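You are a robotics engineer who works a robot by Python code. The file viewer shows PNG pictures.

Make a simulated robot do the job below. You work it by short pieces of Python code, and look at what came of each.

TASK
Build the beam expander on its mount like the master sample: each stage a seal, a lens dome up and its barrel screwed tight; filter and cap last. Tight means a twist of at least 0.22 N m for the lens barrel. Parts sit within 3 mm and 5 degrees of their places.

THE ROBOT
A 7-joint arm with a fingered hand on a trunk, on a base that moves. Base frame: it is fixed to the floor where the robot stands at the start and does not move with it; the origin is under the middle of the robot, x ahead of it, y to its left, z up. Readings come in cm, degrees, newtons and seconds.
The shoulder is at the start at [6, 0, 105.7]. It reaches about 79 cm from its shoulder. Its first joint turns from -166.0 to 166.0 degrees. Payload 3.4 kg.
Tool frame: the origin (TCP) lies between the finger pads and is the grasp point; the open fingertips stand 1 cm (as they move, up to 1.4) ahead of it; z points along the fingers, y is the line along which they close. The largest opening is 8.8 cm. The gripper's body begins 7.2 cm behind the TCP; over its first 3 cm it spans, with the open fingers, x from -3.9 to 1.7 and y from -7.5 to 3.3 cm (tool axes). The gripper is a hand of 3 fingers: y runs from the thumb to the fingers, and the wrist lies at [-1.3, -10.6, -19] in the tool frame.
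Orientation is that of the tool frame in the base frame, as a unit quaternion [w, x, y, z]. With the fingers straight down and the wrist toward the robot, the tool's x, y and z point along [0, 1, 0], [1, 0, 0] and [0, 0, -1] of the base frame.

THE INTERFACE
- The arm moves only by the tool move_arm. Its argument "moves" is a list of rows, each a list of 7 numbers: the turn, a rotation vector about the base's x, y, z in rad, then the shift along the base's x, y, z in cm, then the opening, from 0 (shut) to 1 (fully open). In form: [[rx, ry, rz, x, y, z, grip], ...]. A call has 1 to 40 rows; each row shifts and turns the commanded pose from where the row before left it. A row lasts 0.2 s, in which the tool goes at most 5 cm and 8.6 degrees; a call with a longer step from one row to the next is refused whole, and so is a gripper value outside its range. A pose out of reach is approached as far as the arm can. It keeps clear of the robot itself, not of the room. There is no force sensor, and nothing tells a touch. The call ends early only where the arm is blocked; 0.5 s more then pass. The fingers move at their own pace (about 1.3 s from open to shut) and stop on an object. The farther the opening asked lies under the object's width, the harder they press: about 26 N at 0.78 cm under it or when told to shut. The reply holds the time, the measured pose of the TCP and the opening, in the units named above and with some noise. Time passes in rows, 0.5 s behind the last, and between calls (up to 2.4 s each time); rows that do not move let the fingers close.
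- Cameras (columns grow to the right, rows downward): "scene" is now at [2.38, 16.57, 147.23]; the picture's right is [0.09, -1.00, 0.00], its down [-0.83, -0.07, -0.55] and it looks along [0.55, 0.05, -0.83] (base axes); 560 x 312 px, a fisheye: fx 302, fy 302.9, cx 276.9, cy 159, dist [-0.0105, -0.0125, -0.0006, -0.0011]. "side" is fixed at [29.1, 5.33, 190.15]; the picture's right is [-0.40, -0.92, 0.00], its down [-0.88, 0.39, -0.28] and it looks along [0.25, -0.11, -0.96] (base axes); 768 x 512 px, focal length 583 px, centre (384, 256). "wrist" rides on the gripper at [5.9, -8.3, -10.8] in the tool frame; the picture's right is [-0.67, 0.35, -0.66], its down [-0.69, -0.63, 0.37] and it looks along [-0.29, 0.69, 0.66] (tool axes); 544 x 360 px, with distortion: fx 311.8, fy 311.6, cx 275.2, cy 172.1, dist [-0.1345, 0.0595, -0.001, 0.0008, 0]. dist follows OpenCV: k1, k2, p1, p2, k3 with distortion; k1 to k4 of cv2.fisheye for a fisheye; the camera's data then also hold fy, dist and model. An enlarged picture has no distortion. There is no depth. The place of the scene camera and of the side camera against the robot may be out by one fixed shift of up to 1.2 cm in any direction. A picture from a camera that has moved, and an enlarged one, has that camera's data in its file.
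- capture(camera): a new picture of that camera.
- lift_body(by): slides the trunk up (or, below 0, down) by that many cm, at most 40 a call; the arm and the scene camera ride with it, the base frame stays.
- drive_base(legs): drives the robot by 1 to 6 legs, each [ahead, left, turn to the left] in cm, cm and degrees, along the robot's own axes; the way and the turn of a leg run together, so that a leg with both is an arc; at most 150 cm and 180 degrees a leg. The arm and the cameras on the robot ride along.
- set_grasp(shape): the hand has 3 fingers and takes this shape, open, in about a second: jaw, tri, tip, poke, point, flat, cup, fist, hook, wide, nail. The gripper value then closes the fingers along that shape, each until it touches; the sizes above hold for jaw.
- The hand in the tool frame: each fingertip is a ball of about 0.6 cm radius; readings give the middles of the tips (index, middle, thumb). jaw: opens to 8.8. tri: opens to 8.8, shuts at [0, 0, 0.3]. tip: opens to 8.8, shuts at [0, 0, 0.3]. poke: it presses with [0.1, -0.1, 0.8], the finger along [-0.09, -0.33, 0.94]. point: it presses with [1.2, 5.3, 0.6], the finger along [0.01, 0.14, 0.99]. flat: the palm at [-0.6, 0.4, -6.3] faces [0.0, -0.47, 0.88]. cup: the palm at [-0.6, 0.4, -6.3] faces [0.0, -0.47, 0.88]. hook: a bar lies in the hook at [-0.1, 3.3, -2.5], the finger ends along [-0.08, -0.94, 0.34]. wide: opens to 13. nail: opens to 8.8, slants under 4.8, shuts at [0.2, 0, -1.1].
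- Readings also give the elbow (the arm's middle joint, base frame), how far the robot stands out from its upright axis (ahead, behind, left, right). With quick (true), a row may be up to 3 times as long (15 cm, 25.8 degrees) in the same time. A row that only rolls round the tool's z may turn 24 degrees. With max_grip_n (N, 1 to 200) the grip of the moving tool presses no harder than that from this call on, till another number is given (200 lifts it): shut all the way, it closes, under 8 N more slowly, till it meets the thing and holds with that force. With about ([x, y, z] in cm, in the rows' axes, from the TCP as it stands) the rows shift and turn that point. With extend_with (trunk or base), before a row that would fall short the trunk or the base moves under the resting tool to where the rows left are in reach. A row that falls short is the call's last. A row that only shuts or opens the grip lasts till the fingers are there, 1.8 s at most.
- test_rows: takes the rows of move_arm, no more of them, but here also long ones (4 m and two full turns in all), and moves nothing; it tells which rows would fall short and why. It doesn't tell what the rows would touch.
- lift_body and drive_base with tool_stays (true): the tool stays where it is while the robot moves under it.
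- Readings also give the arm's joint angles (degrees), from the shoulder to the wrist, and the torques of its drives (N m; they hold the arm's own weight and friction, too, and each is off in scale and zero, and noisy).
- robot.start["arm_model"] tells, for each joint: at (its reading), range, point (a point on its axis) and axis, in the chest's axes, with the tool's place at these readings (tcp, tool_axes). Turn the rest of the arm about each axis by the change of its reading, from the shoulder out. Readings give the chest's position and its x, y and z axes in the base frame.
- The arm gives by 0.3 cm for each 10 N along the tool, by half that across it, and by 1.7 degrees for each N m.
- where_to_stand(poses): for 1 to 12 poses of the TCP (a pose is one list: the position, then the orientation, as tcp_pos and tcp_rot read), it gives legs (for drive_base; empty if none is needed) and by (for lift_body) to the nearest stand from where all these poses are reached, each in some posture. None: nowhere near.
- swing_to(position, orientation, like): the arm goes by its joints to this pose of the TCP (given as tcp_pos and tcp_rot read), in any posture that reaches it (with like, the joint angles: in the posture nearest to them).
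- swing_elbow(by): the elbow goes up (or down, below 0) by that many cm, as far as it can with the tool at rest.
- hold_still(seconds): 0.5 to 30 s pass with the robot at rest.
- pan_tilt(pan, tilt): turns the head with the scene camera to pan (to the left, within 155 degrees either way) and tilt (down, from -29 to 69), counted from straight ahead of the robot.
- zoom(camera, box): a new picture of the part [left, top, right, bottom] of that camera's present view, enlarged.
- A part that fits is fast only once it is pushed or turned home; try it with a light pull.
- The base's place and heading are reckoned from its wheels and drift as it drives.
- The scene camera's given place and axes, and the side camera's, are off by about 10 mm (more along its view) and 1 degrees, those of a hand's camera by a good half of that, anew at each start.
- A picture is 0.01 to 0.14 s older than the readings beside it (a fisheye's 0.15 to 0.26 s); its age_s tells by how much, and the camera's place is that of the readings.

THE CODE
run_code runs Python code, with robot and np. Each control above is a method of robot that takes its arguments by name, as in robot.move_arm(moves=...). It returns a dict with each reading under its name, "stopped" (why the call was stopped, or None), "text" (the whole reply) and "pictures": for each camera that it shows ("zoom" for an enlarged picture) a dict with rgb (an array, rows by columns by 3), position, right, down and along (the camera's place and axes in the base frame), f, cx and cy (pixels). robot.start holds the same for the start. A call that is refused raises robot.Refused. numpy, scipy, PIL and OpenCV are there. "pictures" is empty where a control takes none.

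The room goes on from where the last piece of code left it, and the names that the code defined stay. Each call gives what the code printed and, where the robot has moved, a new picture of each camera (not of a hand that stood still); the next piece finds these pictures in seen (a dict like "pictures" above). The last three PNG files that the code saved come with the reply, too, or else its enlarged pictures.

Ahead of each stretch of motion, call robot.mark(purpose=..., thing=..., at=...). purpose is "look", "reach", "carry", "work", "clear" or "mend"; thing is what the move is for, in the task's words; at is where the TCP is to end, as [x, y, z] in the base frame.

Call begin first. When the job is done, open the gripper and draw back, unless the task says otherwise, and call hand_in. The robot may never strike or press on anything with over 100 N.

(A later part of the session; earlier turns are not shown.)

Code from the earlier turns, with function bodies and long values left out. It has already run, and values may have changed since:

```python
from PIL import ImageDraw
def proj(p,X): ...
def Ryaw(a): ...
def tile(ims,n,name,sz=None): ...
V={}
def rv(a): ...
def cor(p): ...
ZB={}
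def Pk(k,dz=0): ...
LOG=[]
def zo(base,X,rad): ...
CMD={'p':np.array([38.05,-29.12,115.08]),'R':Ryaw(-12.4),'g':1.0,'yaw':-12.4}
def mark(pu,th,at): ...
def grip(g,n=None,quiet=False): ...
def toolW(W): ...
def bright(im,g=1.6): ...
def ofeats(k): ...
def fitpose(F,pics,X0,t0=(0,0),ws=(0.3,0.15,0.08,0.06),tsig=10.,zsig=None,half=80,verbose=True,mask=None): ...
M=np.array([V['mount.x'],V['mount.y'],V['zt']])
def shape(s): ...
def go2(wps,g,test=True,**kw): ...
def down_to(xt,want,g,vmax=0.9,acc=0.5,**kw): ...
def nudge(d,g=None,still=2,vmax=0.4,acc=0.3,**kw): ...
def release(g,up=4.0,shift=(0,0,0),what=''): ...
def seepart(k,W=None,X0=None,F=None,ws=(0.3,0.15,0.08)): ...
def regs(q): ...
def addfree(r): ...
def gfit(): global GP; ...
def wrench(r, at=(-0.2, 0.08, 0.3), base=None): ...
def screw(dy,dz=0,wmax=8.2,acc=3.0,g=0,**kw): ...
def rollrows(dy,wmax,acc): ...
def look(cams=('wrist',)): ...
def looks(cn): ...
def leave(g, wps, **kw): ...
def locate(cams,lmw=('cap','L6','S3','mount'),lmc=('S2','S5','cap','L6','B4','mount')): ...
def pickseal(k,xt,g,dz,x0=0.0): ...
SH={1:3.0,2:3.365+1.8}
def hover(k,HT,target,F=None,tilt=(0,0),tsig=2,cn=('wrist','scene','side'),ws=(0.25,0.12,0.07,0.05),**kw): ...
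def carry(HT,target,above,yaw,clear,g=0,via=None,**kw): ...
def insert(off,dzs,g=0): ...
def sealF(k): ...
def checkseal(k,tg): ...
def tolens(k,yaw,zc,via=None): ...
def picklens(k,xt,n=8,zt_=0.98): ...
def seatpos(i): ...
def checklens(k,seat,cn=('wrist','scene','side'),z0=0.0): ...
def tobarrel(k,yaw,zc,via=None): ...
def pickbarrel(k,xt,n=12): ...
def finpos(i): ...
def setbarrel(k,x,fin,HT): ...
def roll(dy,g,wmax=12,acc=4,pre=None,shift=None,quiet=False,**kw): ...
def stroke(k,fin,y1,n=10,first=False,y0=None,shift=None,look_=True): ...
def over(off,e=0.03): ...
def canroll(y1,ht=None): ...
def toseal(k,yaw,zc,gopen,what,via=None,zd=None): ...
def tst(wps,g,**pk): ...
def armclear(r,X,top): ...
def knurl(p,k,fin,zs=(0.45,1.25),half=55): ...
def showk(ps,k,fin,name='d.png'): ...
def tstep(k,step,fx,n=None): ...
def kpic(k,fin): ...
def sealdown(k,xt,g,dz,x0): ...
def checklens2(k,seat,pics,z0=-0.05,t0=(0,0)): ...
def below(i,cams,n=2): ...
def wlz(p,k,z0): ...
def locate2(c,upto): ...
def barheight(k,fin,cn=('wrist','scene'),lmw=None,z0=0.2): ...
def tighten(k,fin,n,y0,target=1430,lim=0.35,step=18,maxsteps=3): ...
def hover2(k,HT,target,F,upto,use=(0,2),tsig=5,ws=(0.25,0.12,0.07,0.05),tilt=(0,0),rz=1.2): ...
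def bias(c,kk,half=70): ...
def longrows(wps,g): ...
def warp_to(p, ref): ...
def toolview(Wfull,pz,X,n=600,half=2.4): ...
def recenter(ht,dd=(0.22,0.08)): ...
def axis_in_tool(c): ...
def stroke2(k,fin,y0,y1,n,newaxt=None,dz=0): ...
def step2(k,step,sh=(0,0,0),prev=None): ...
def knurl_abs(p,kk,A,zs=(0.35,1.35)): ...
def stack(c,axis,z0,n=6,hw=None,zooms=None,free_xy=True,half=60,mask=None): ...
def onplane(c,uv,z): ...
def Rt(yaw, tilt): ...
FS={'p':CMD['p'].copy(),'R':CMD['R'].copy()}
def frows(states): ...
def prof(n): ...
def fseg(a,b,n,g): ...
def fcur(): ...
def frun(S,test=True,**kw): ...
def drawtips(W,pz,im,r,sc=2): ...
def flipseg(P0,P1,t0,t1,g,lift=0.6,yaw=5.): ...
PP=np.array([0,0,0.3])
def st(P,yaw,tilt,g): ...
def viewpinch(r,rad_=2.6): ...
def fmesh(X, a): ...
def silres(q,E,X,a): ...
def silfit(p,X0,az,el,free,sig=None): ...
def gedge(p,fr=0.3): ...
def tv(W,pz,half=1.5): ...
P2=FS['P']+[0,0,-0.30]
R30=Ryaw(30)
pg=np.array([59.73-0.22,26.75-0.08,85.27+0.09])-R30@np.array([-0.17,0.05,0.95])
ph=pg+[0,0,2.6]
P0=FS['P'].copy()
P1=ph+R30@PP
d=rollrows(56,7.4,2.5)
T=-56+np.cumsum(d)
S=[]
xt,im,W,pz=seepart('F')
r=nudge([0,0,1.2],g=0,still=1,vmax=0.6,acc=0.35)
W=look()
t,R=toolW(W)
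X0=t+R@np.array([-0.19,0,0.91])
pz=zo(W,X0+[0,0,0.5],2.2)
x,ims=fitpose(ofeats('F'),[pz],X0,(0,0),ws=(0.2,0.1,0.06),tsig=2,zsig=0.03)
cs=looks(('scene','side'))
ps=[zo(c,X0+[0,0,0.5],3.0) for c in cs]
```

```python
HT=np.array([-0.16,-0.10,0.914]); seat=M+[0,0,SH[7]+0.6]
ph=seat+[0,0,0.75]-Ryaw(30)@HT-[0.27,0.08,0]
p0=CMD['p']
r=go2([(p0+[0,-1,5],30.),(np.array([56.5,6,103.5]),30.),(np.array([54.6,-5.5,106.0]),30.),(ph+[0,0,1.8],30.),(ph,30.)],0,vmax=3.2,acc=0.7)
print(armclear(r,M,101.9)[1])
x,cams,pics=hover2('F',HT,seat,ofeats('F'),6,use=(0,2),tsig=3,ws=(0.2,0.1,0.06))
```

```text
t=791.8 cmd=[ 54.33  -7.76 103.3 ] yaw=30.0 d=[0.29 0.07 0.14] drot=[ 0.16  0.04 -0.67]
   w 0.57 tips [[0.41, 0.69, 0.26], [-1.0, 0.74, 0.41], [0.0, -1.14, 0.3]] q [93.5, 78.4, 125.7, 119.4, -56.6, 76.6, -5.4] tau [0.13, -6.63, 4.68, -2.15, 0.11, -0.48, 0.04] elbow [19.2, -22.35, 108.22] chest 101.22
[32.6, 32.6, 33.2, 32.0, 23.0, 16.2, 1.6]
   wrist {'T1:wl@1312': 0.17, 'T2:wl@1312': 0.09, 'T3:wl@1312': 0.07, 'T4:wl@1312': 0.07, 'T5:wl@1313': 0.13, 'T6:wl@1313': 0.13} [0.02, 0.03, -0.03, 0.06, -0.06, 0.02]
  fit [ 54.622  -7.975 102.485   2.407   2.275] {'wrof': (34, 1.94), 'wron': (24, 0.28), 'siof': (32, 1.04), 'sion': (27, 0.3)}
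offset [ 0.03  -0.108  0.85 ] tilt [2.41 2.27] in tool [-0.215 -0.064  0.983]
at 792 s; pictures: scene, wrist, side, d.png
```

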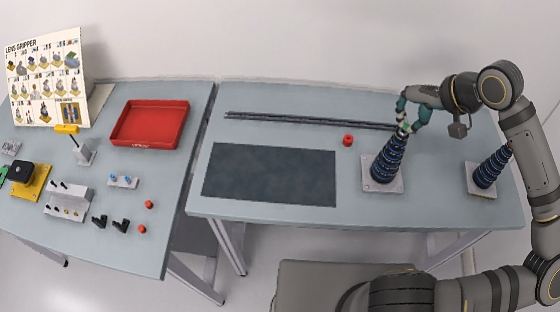

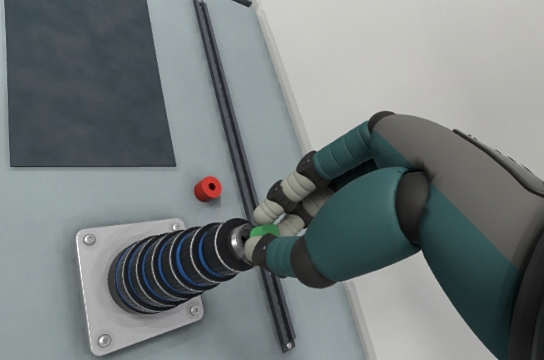

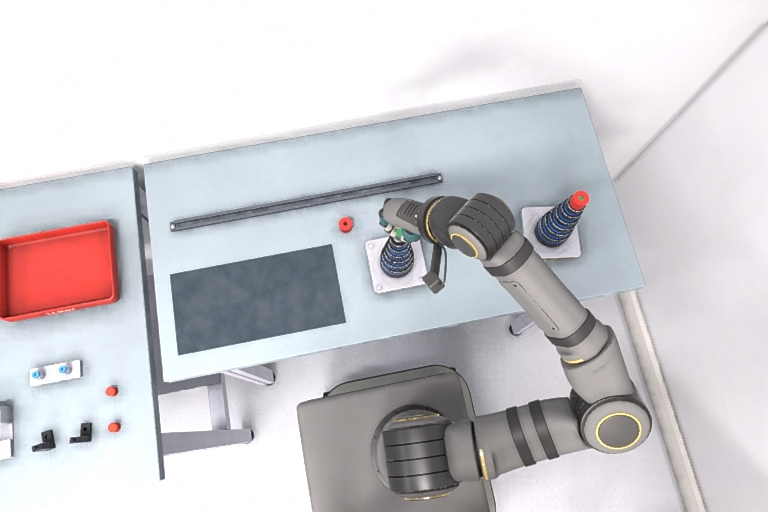

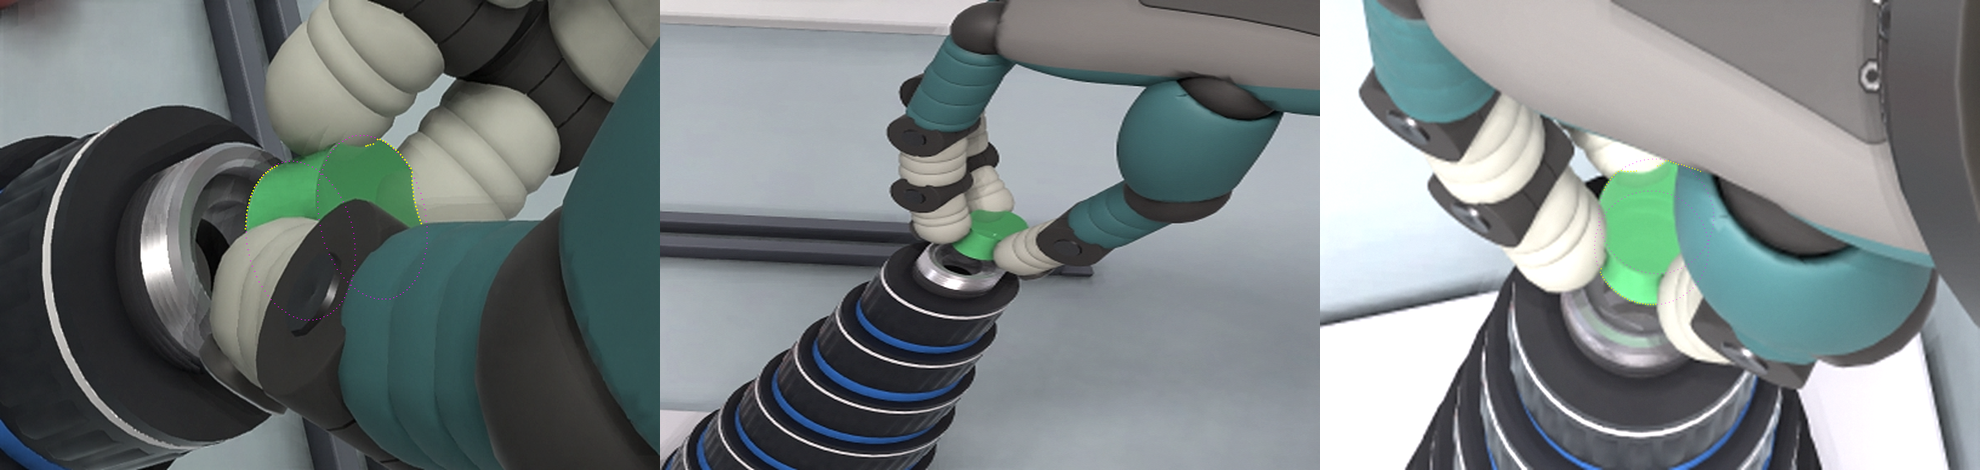

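```python
locate2(cams[1],6)
Xc=x[:3]
pics=[zo(c,Xc+[0,0,0.1],1.7) for c in cams]
Fon=[f for f in ofeats('F') if f[0]=='on']
for use,F_,ts in (((0,1,2),Fon,1.0),((0,1),Fon,1.0),((0,2),Fon,1.0),((0,1,2),ofeats('F'),3)):
    x2,ims=fitpose(F_,[pics[i] for i in use],Xc,(0,0),ws=(0.12,0.07,0.04),tsig=ts,half=70); print(use,(x2[:3]-seat).round(3),x2[3:].round(1))
out=[]
for p,im in zip(pics,ims):
    d=ImageDraw.Draw(im); q=cor(p); a=np.linspace(0,6.283,90)
    for zz,rr in ((101.84,0.88),(101.04,0.88)):
        for u in proj(q,np.c_[M[0]+rr*np.cos(a),M[1]+rr*np.sin(a),np.full(90,zz)])*2: d.ellipse([u[0]-1.5,u[1]-1.5,u[0]+1.5,u[1]+1.5],fill=(255,0,0))
    out.append(im)
tile(out,3,'a.png',(800,560))
```

```text
   scene {'T1:wl@1317': 0.05, 'T2:wl@1317': 0.1, 'T3:wl@1317': 0.06, 'T4:wl@1317': 0.04, 'T5:wl@1318': 0.07, 'T6:wl@1318': 0.06} [-0.0, 0.0, 0.04, 0.01, 0.01, 0.0]
  fit [ 54.631  -7.972 102.514   0.018   0.083] {'wron': (22, 0.48), 'scon': (44, 0.16), 'sion': (30, 0.2)}
(0, 1, 2) [ 0.039 -0.104  0.879] [0.  0.1]
  fit [ 54.65   -7.984 102.487   0.004   0.01 ] {'wron': (22, 0.07), 'scon': (44, 0.02)}
(0, 1) [ 0.059 -0.116  0.852] [0. 0.]
  fit [ 54.623  -7.97  102.533   0.063  -0.091] {'wron': (22, 0.22), 'sion': (30, 0.17)}
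(0, 2) [ 0.032 -0.102  0.898] [ 0.1 -0.1]
  fit [ 54.626  -7.977 102.487   1.083   2.292] {'wrof': (25, 0.71), 'wron': (22, 0.46), 'scof': (55, 0.25), 'scon': (44, 0.11), 'siof': (27, 0.3), 'sion': (31, 0.28)}
(0, 1, 2) [ 0.035 -0.109  0.852] [1.1 2.3]
at 792 s; pictures: none, as the robot has not moved
```

```python
tile(out,3,'a.png',(660,470))
for c in cams: bias(c,'B6')
```

```text
fit [54.59  -7.869 99.235 -0.     0.   ] {'wrwl': (60, 0.11)}
wrist B6 seen-model [-0.001 -0.001  0.   ]
  fit [54.592 -7.867 99.235 -0.    -0.   ] {'scwl': (60, 0.02)}
scene B6 seen-model [ 0.     0.001 -0.   ]
  fit [54.583 -7.857 99.235 -0.    -0.   ] {'siwl': (57, 0.1)}
side B6 seen-model [-0.009  0.011 -0.   ]
at 792 s; pictures: a.png
```

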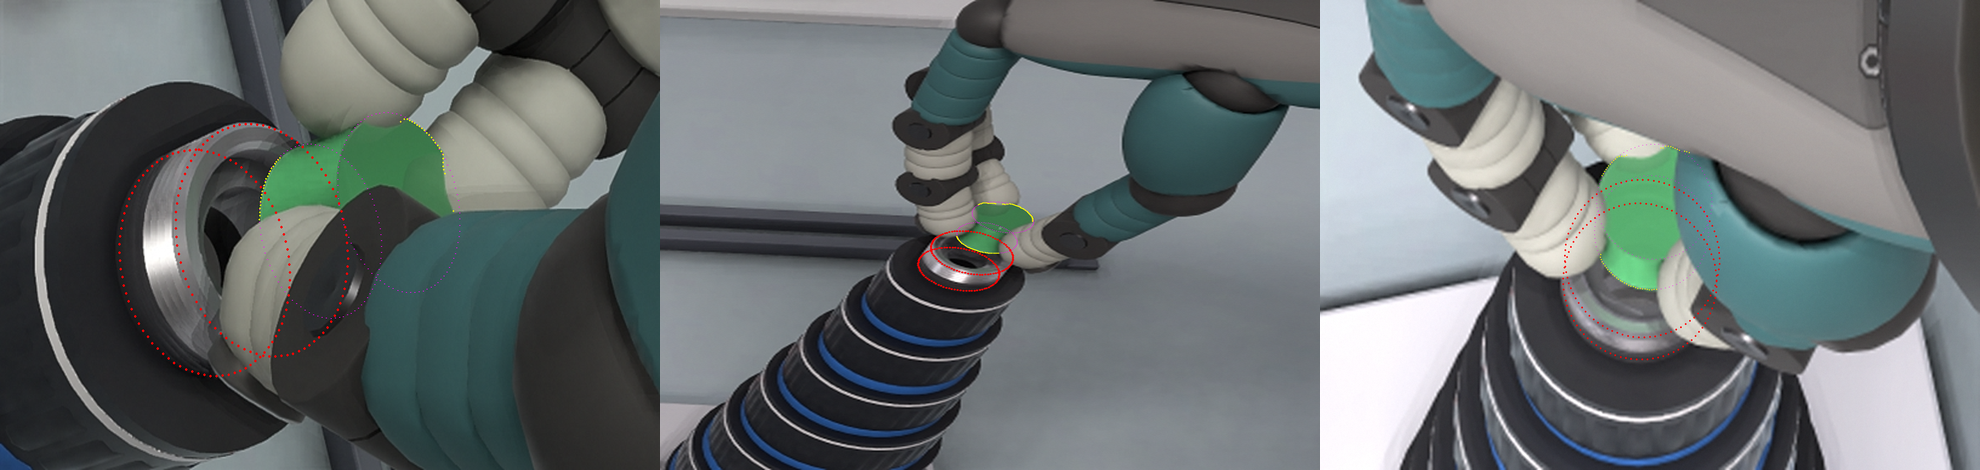

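```python
r=insert(over([0.04,-0.108,0]),[-0.2,-0.42,-0.42])
def hoverF(X0):
    cams=looks(('wrist','scene','side')); locate2(cams[0],6); locate2(cams[1],6)
    pics=[zo(c,X0+[0,0,0.1],1.7) for c in cams]
    x1,_=fitpose(Fon,pics,X0,(0,0),ws=(0.15,0.08,0.04),tsig=1,half=70); print('on only',(x1[:3]-seat).round(3))
    x2,ims=fitpose(ofeats('F'),pics,x1[:3],(1,2),ws=(0.08,0.04),tsig=4,half=70); t,R=toolW(cams[0]); print('offset',(x2[:3]-seat).round(3),x2[3:].round(1),'in tool',(R.T@(x2[:3]-t)).round(3))
    tile(ims,3,'a.png',(660,470)); return x2,cams,pics
x,cams,pics=hoverF(seat+[0,0,0.44])
```

```text
t=792.7 cmd=[ 54.28  -7.62 102.88] yaw=30.0 d=[0.32 0.23 0.07] drot=[ 0.2  -0.11 -0.67]
   w 0.57 tips [[0.41, 0.69, 0.26], [-1.0, 0.74, 0.41], [0.0, -1.14, 0.3]] q [93.9, 78.7, 125.3, 120.6, -57.0, 75.9, -5.1] tau [-0.31, -7.13, 4.55, -2.4, 0.07, -0.55, -0.01] elbow [18.88, -22.47, 108.3] chest 101.22
   wrist {'T1:wl@1328': 0.14, 'T2:wl@1328': 0.13, 'T3:wl@1328': 0.06, 'T4:wl@1328': 0.07, 'T5:wl@1329': 0.09, 'T6:wl@1329': 0.15} [0.05, 0.15, 0.06, 0.09, -0.01, 0.11]
   scene {'T1:wl@1330': 0.05, 'T2:wl@1330': 0.1, 'T3:wl@1330': 0.06, 'T4:wl@1330': 0.04, 'T5:wl@1331': 0.07, 'T6:wl@1331': 0.06} [-0.0, 0.0, 0.04, 0.01, 0.01, 0.0]
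  fit [ 54.539  -7.75  102.034  -0.083  -0.037] {'wron': (22, 0.43), 'scon': (44, 0.13), 'sion': (31, 0.15)}
on only [-0.053  0.118  0.399]
  fit [ 54.523  -7.767 102.008  -0.468   2.467] {'wrof': (21, 0.49), 'wron': (21, 0.13), 'scof': (60, 0.45), 'scon': (44, 0.35), 'siof': (35, 1.07), 'sion': (32, 0.8)}
offset [-0.069  0.1    0.373] [-0.5  2.5] in tool [-0.214 -0.09   0.942]
at 793 s; pictures: scene, wrist, side, a.png
```

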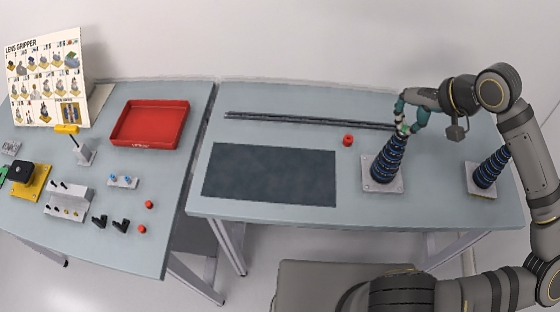

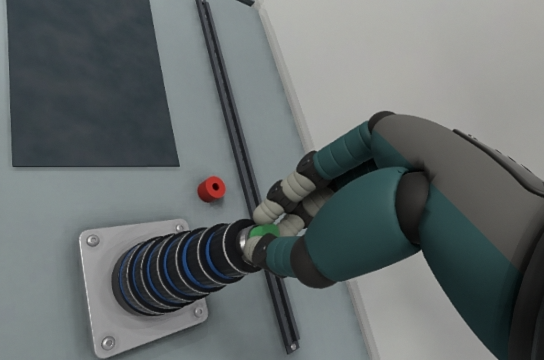

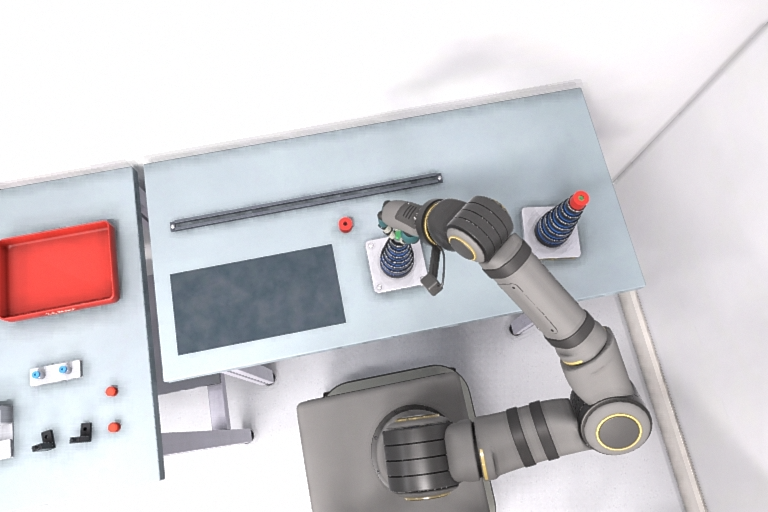

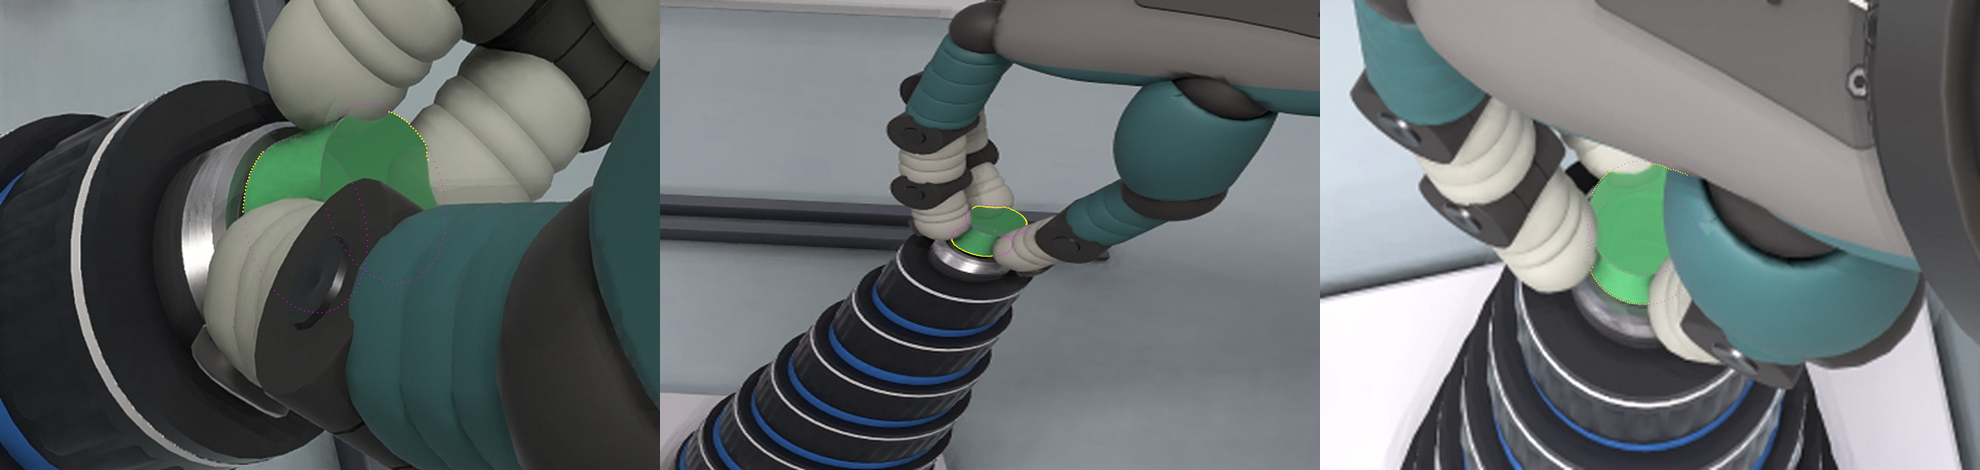

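```python
x,cams,pics=hoverF(x[:3])
```

```text
wrist {'T1:wl@1338': 0.14, 'T2:wl@1338': 0.13, 'T3:wl@1338': 0.06, 'T4:wl@1338': 0.07, 'T5:wl@1339': 0.09, 'T6:wl@1339': 0.15} [0.05, 0.15, 0.06, 0.09, -0.01, 0.11]
   scene {'T1:wl@1340': 0.05, 'T2:wl@1340': 0.1, 'T3:wl@1340': 0.06, 'T4:wl@1340': 0.04, 'T5:wl@1341': 0.07, 'T6:wl@1341': 0.06} [-0.0, 0.0, 0.04, 0.01, 0.01, 0.0]
  fit [ 54.538  -7.751 102.033  -0.033  -0.111] {'wron': (22, 0.45), 'scon': (43, 0.12), 'sion': (31, 0.18)}
on only [-0.053  0.117  0.398]
  fit [ 54.521  -7.769 102.01   -0.71    2.448] {'wrof': (22, 0.56), 'wron': (21, 0.14), 'scof': (60, 0.42), 'scon': (44, 0.32), 'siof': (35, 0.83), 'sion': (31, 0.78)}
offset [-0.07   0.099  0.375] [-0.7  2.4] in tool [-0.215 -0.092  0.941]
at 793 s; pictures: a.png
```

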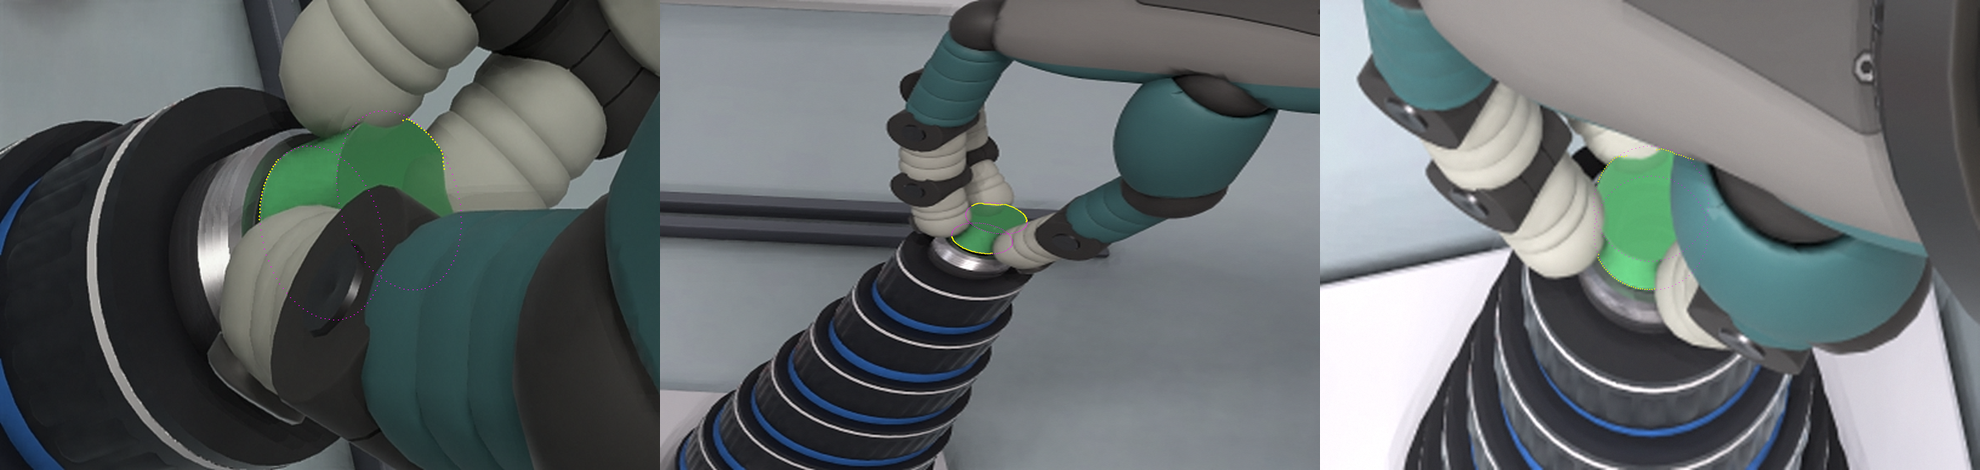

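```python
r=insert([-0.05,0.095,0],[-0.02,-0.05,-0.05])
x,cams,pics=hoverF(seat+[0,0,0.34])
```

```text
t=793.4 cmd=[ 54.33  -7.72 102.83] yaw=30.0 d=[ 0.26  0.16 -0.08] drot=[ 0.16  0.04 -0.67]
   w 0.57 tips [[0.41, 0.69, 0.26], [-1.0, 0.74, 0.41], [0.0, -1.14, 0.3]] q [93.8, 78.7, 125.1, 120.4, -57.0, 75.9, -5.3] tau [0.13, -6.48, 4.71, -2.33, 0.12, -0.47, 0.05] elbow [19.19, -22.33, 108.35] chest 101.22
   wrist {'T1:wl@1348': 0.15, 'T2:wl@1348': 0.12, 'T3:wl@1348': 0.07, 'T4:wl@1348': 0.06, 'T5:wl@1349': 0.13, 'T6:wl@1349': 0.17} [0.05, 0.03, 0.05, -0.0, -0.02, 0.03]
   scene {'T1:wl@1350': 0.05, 'T2:wl@1350': 0.1, 'T3:wl@1350': 0.06, 'T4:wl@1350': 0.04, 'T5:wl@1351': 0.07, 'T6:wl@1351': 0.06} [-0.0, 0.0, 0.04, 0.01, 0.01, 0.0]
  fit [ 54.629  -7.865 101.963  -0.12    0.188] {'wron': (22, 0.77), 'scon': (42, 0.3), 'sion': (31, 0.19)}
on only [0.037 0.003 0.328]
  fit [ 54.63   -7.869 101.946  -0.369   0.905] {'wrof': (24, 0.69), 'wron': (22, 1.1), 'scof': (54, 0.19), 'scon': (42, 0.06), 'siof': (28, 0.31), 'sion': (31, 0.19)}
offset [ 0.038 -0.001  0.311] [-0.4  0.9] in tool [-0.23  -0.048  0.992]
at 793 s; pictures: scene, wrist, side, a.png
```

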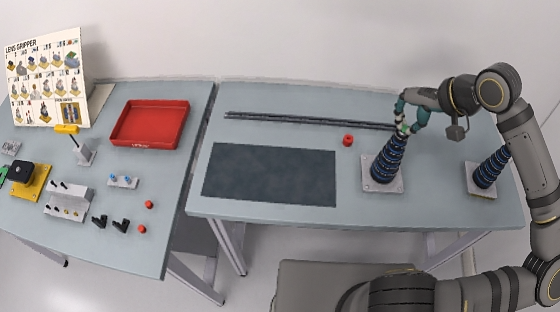

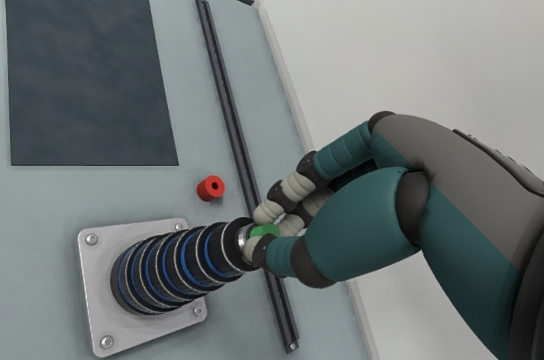

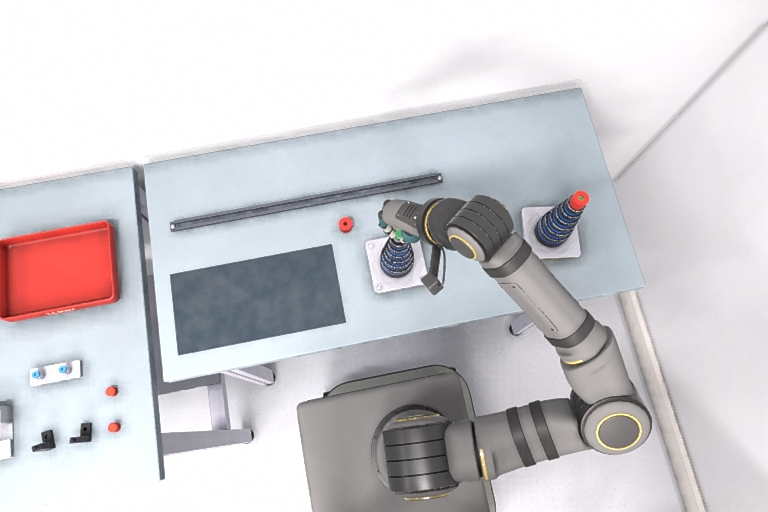

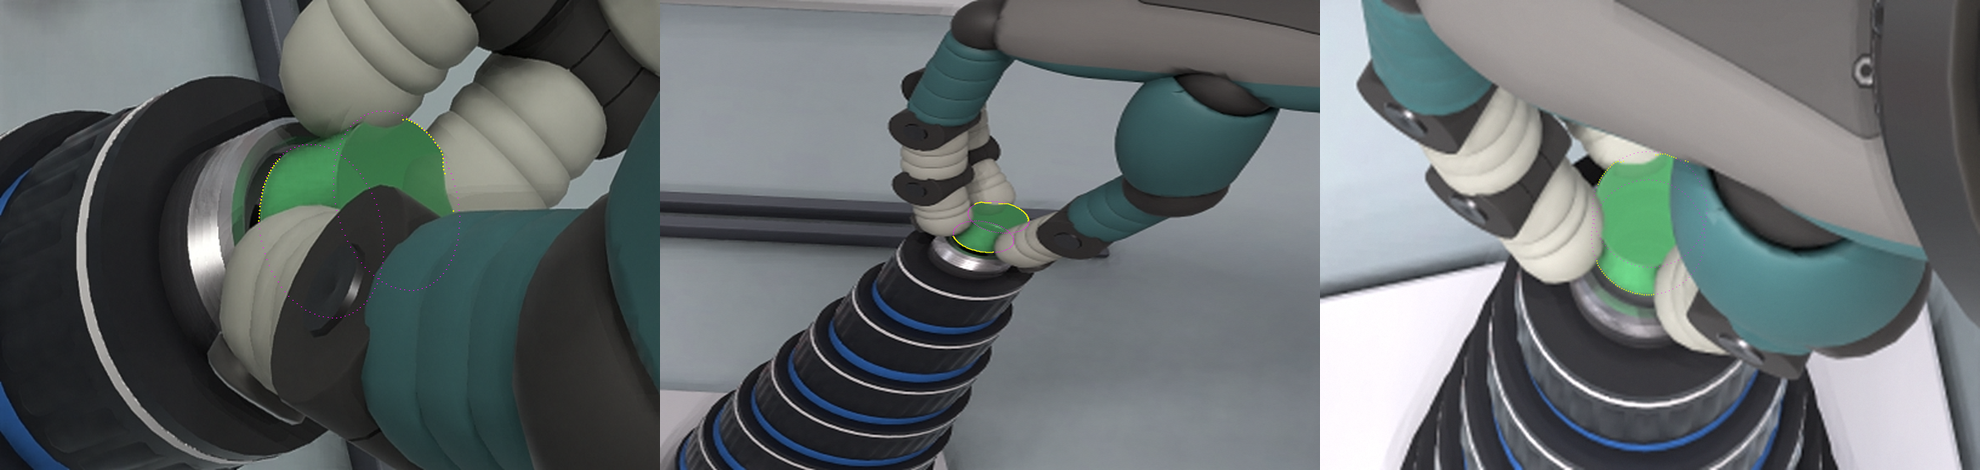

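```python
r=insert([0.015,0,0],[-0.12,-0.24,-0.24]); w=wrench(r)
x,cams,pics=hoverF(seat+[0,0,0.14])
```

```text
t=794.4 cmd=[ 54.31  -7.72 102.59] yaw=30.0 d=[0.29 0.05 0.16] drot=[ 0.18 -0.37 -0.77]
   w 0.59 tips [[0.41, 0.69, 0.26], [-1.0, 0.75, 0.3], [-0.01, -1.06, 0.19]] q [93.5, 79.7, 125.2, 120.9, -58.0, 76.2, -4.8] tau [0.19, -6.38, 3.33, -1.3, 0.17, 0.39, 0.03] elbow [19.39, -22.62, 108.02] chest 101.21
   force [ 0.7 -2.2  3.8] moment [0.02 0.   0.  ] sd 0.04
   wrist {'T1:wl@1358': 0.14, 'T2:wl@1358': 0.13, 'T3:wl@1358': 0.05, 'T4:wl@1358': 0.06, 'T5:wl@1359': 0.15, 'T6:wl@1359': 0.16} [0.07, 0.01, 0.01, 0.01, -0.07, 0.01]
   scene {'T1:wl@1360': 0.05, 'T2:wl@1360': 0.09, 'T3:wl@1360': 0.04, 'T4:wl@1360': 0.07, 'T5:wl@1361': 0.08, 'T6:wl@1361': 0.08} [0.0, 0.01, 0.0, -0.0, 0.02, 0.02]
  fit [ 54.611  -7.846 101.928   0.026   0.014] {'wron': (20, 0.13), 'scon': (39, 0.09), 'sion': (30, 0.2)}
on only [0.019 0.022 0.293]
  fit [ 54.609  -7.855 101.921  -1.937   0.639] {'wrof': (23, 0.46), 'wron': (20, 0.5), 'scof': (50, 0.17), 'scon': (39, 0.35), 'siof': (34, 1.59), 'sion': (30, 0.32)}
offset [0.017 0.012 0.286] [-1.9  0.6] in tool [-0.241 -0.051  0.954]
at 794 s; pictures: scene, wrist, side, a.png
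```

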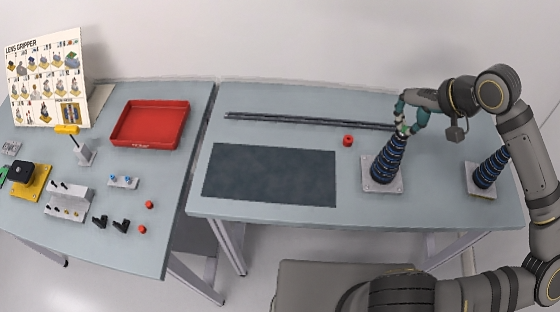

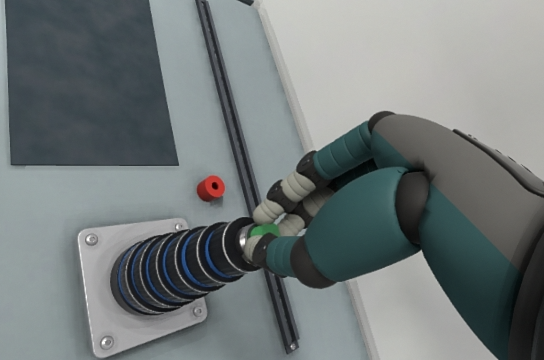

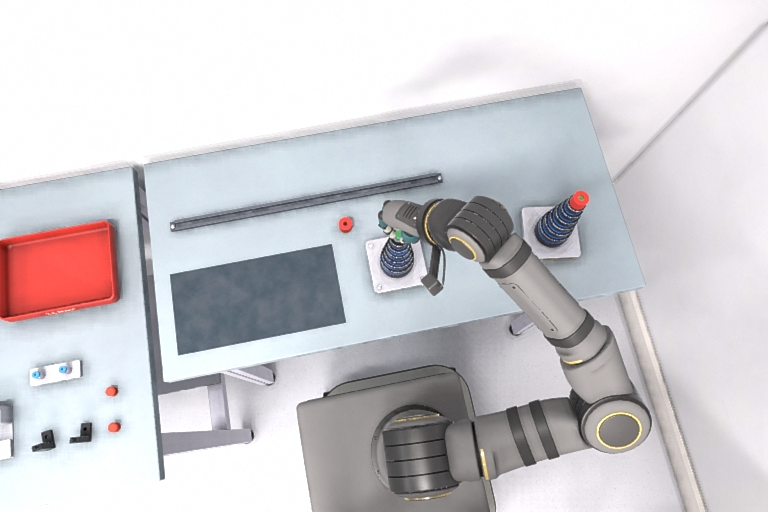

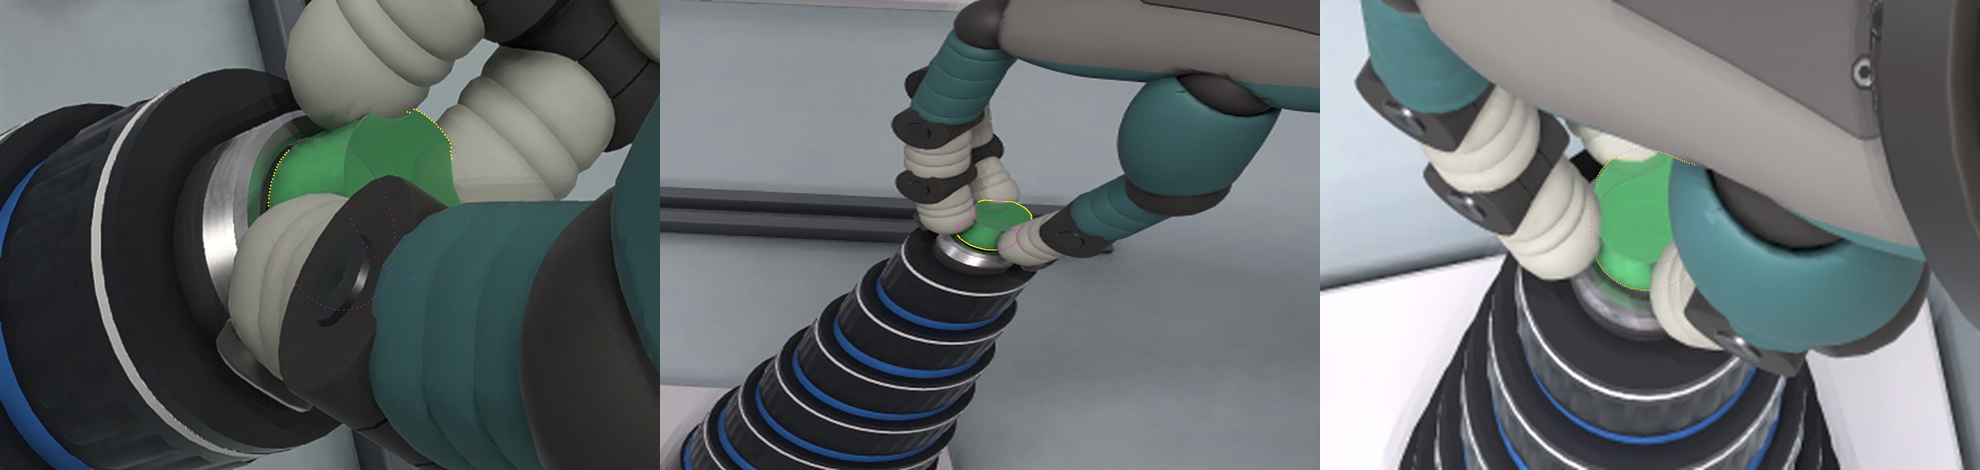

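```python
r=release(3.4/8.8,up=3.0,shift=(0,0,0.1),what='filter')
x,cams,pics=hoverF(seat+[0,0,0.0])
tile([bright(p['rgb'],1.2) for p in pics],3,'b.png',(660,470))
```

```text
t=797.0 cmd=[ 54.31  -7.72 105.69] yaw=30.0 d=[ 0.23  0.24 -0.07] drot=[ 0.1  -0.06 -0.57]
   w 3.26 tips [[0.53, 2.27, 0.29], [-1.05, 2.28, 0.26], [-0.01, -2.41, 0.33]] q [91.8, 76.6, 128.2, 116.1, -55.0, 79.1, -4.9] tau [0.22, -6.75, 4.94, -2.29, 0.12, -0.44, 0.05] elbow [19.93, -22.34, 109.27] chest 101.2
   wrist {'T1:wl@1368': 0.19, 'T2:wl@1368': 0.12, 'T3:wl@1368': 0.07, 'T4:wl@1368': 0.07, 'T5:wl@1369': 0.11, 'T6:wl@1369': 0.11} [0.0, 0.06, -0.03, 0.04, -0.02, 0.05]
   scene {'T1:wl@1370': 0.05, 'T2:wl@1370': 0.09, 'T3:wl@1370': 0.05, 'T4:wl@1370': 0.04, 'T5:wl@1371': 0.08, 'T6:wl@1371': 0.07} [-0.0, -0.0, 0.03, 0.01, 0.01, -0.01]
  fit [ 54.682  -7.929 101.506   6.604  -2.537] {'wron': (45, 1.69), 'scon': (53, 1.04), 'sion': (60, 0.78)}
on only [ 0.09  -0.061 -0.129]
  fit [ 54.663  -7.913 101.661  -1.411  -5.163] {'wrof': (60, 0.1), 'wron': (25, 2.12), 'scof': (60, 0.29), 'scon': (60, 0.43), 'siof': (60, 0.14), 'sion': (60, 0.16)}
offset [ 0.071 -0.046  0.026] [-1.4 -5.2] in tool [-0.279 -0.046  4.105]
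at 797 s; pictures: scene, wrist, side, a.png, b.png
```

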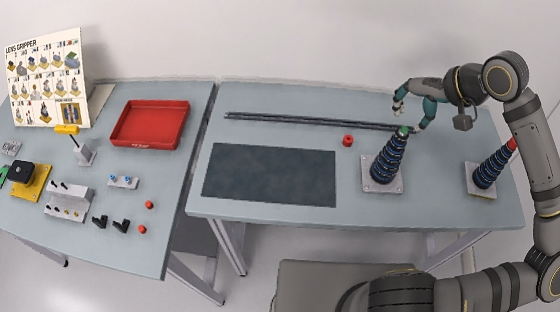

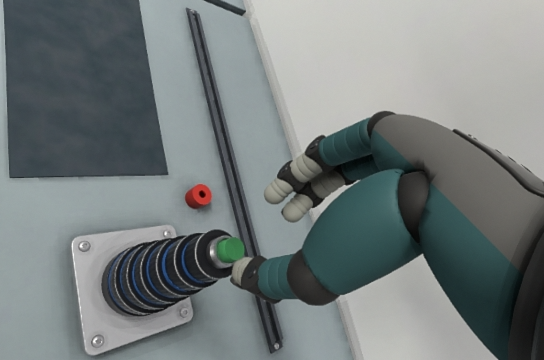

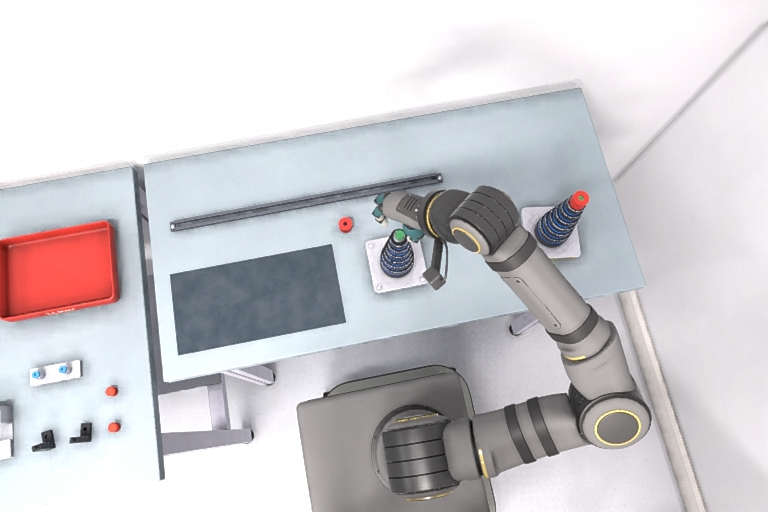

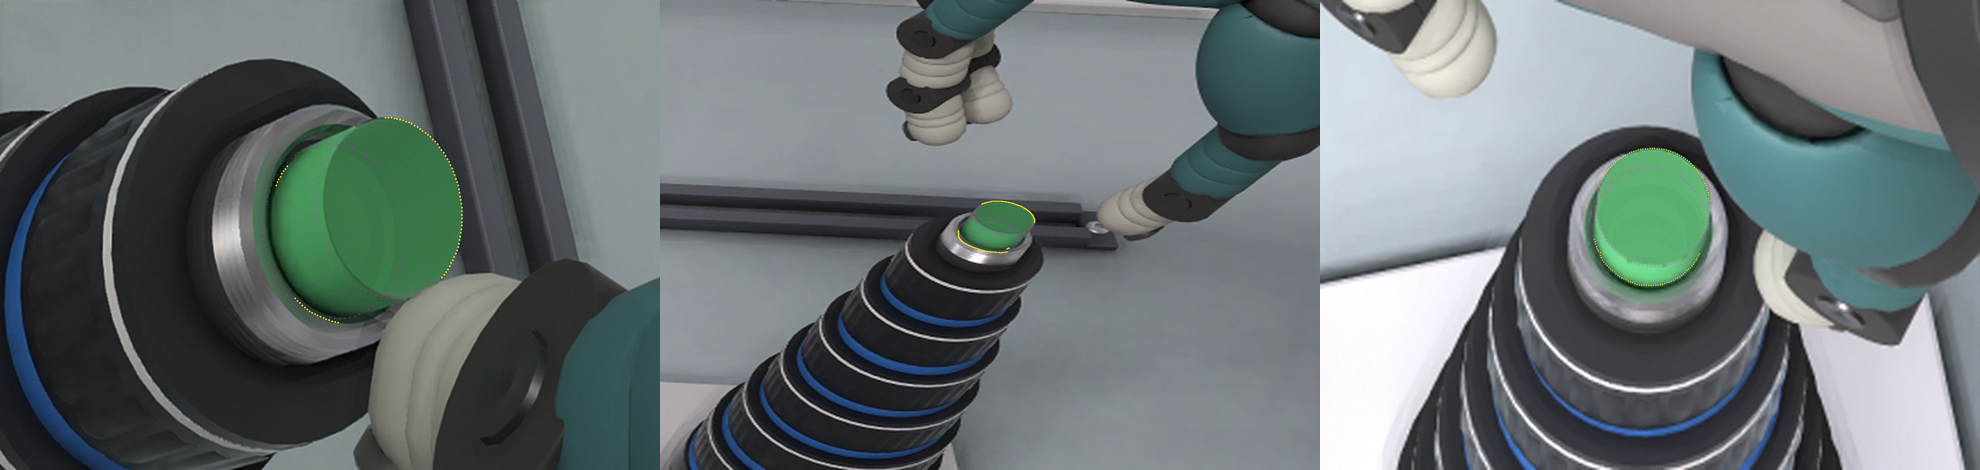

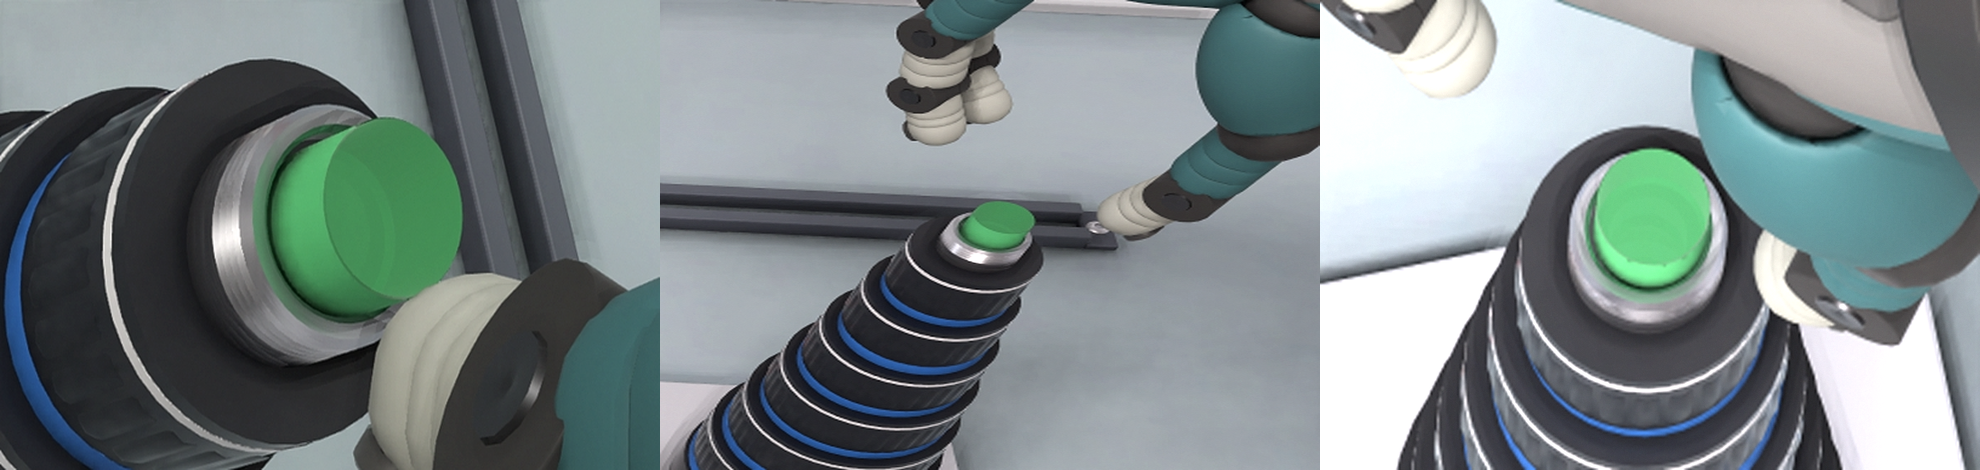

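```python
Ft=[('of',V['F.h'],V['F.r'],'far','green',-1)]
x1,ims=fitpose(Ft,pics,seat+[0,0,0.0],(0,0),ws=(0.1,0.06,0.04),tsig=10,half=88); print((x1[:3]-seat).round(3),x1[3:].round(2),'top centre',(x1[:3]+rv([x1[3],x1[4],0])@[0,0,V['F.h']]-seat).round(3))
Ft2=Ft+[('in',V['F.h'],V['F.r'],'near','lum',1)]
x1,ims=fitpose(Ft2,pics,x1[:3],x1[3:],ws=(0.05,0.04),tsig=10,half=80); print((x1[:3]-seat).round(3),x1[3:].round(2),'top centre',(x1[:3]+rv([x1[3],x1[4],0])@[0,0,V['F.h']]-seat).round(3))
tile(ims,3,'a.png',(660,470))
Cp=Pk('cap'); print(Cp,{k:round(float(v),3) for k,v in V.items() if k.startswith('cap')})
pc=[zo(c,Cp+[0,0,1],2.0) for c in cams]; pm=[zo(c,np.array([48.6,-36.5,102.0]),2.2) for c in cams[1:]]
tile([bright(p['rgb'],1.15) for p in pc+pm],3,'b.png',(660,470))
```

```text
fit [ 54.647  -7.929 101.667  -2.601  -4.136] {'wrof': (60, 0.22), 'scof': (60, 0.18), 'siof': (60, 0.16)}
[ 0.055 -0.061  0.032] [-2.6  -4.14] top centre [-0.011 -0.02   0.945]
  fit [ 54.599  -7.9   101.69   -0.354  -1.027] {'wrof': (60, 0.56), 'wrin': (44, 0.73), 'scof': (60, 0.24), 'scin': (43, 0.24), 'siof': (60, 0.48), 'siin': (45, 0.4)}
[ 0.008 -0.032  0.055] [-0.35 -1.03] top centre [-0.009 -0.026  0.97 ]
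[64.85804272 -2.02397084 85.10902645] {'cap.x': 64.858, 'cap.y': -2.024, 'cap.r': 1.246, 'cap.h': 1.887}
at 797 s; pictures: a.png, b.png
```

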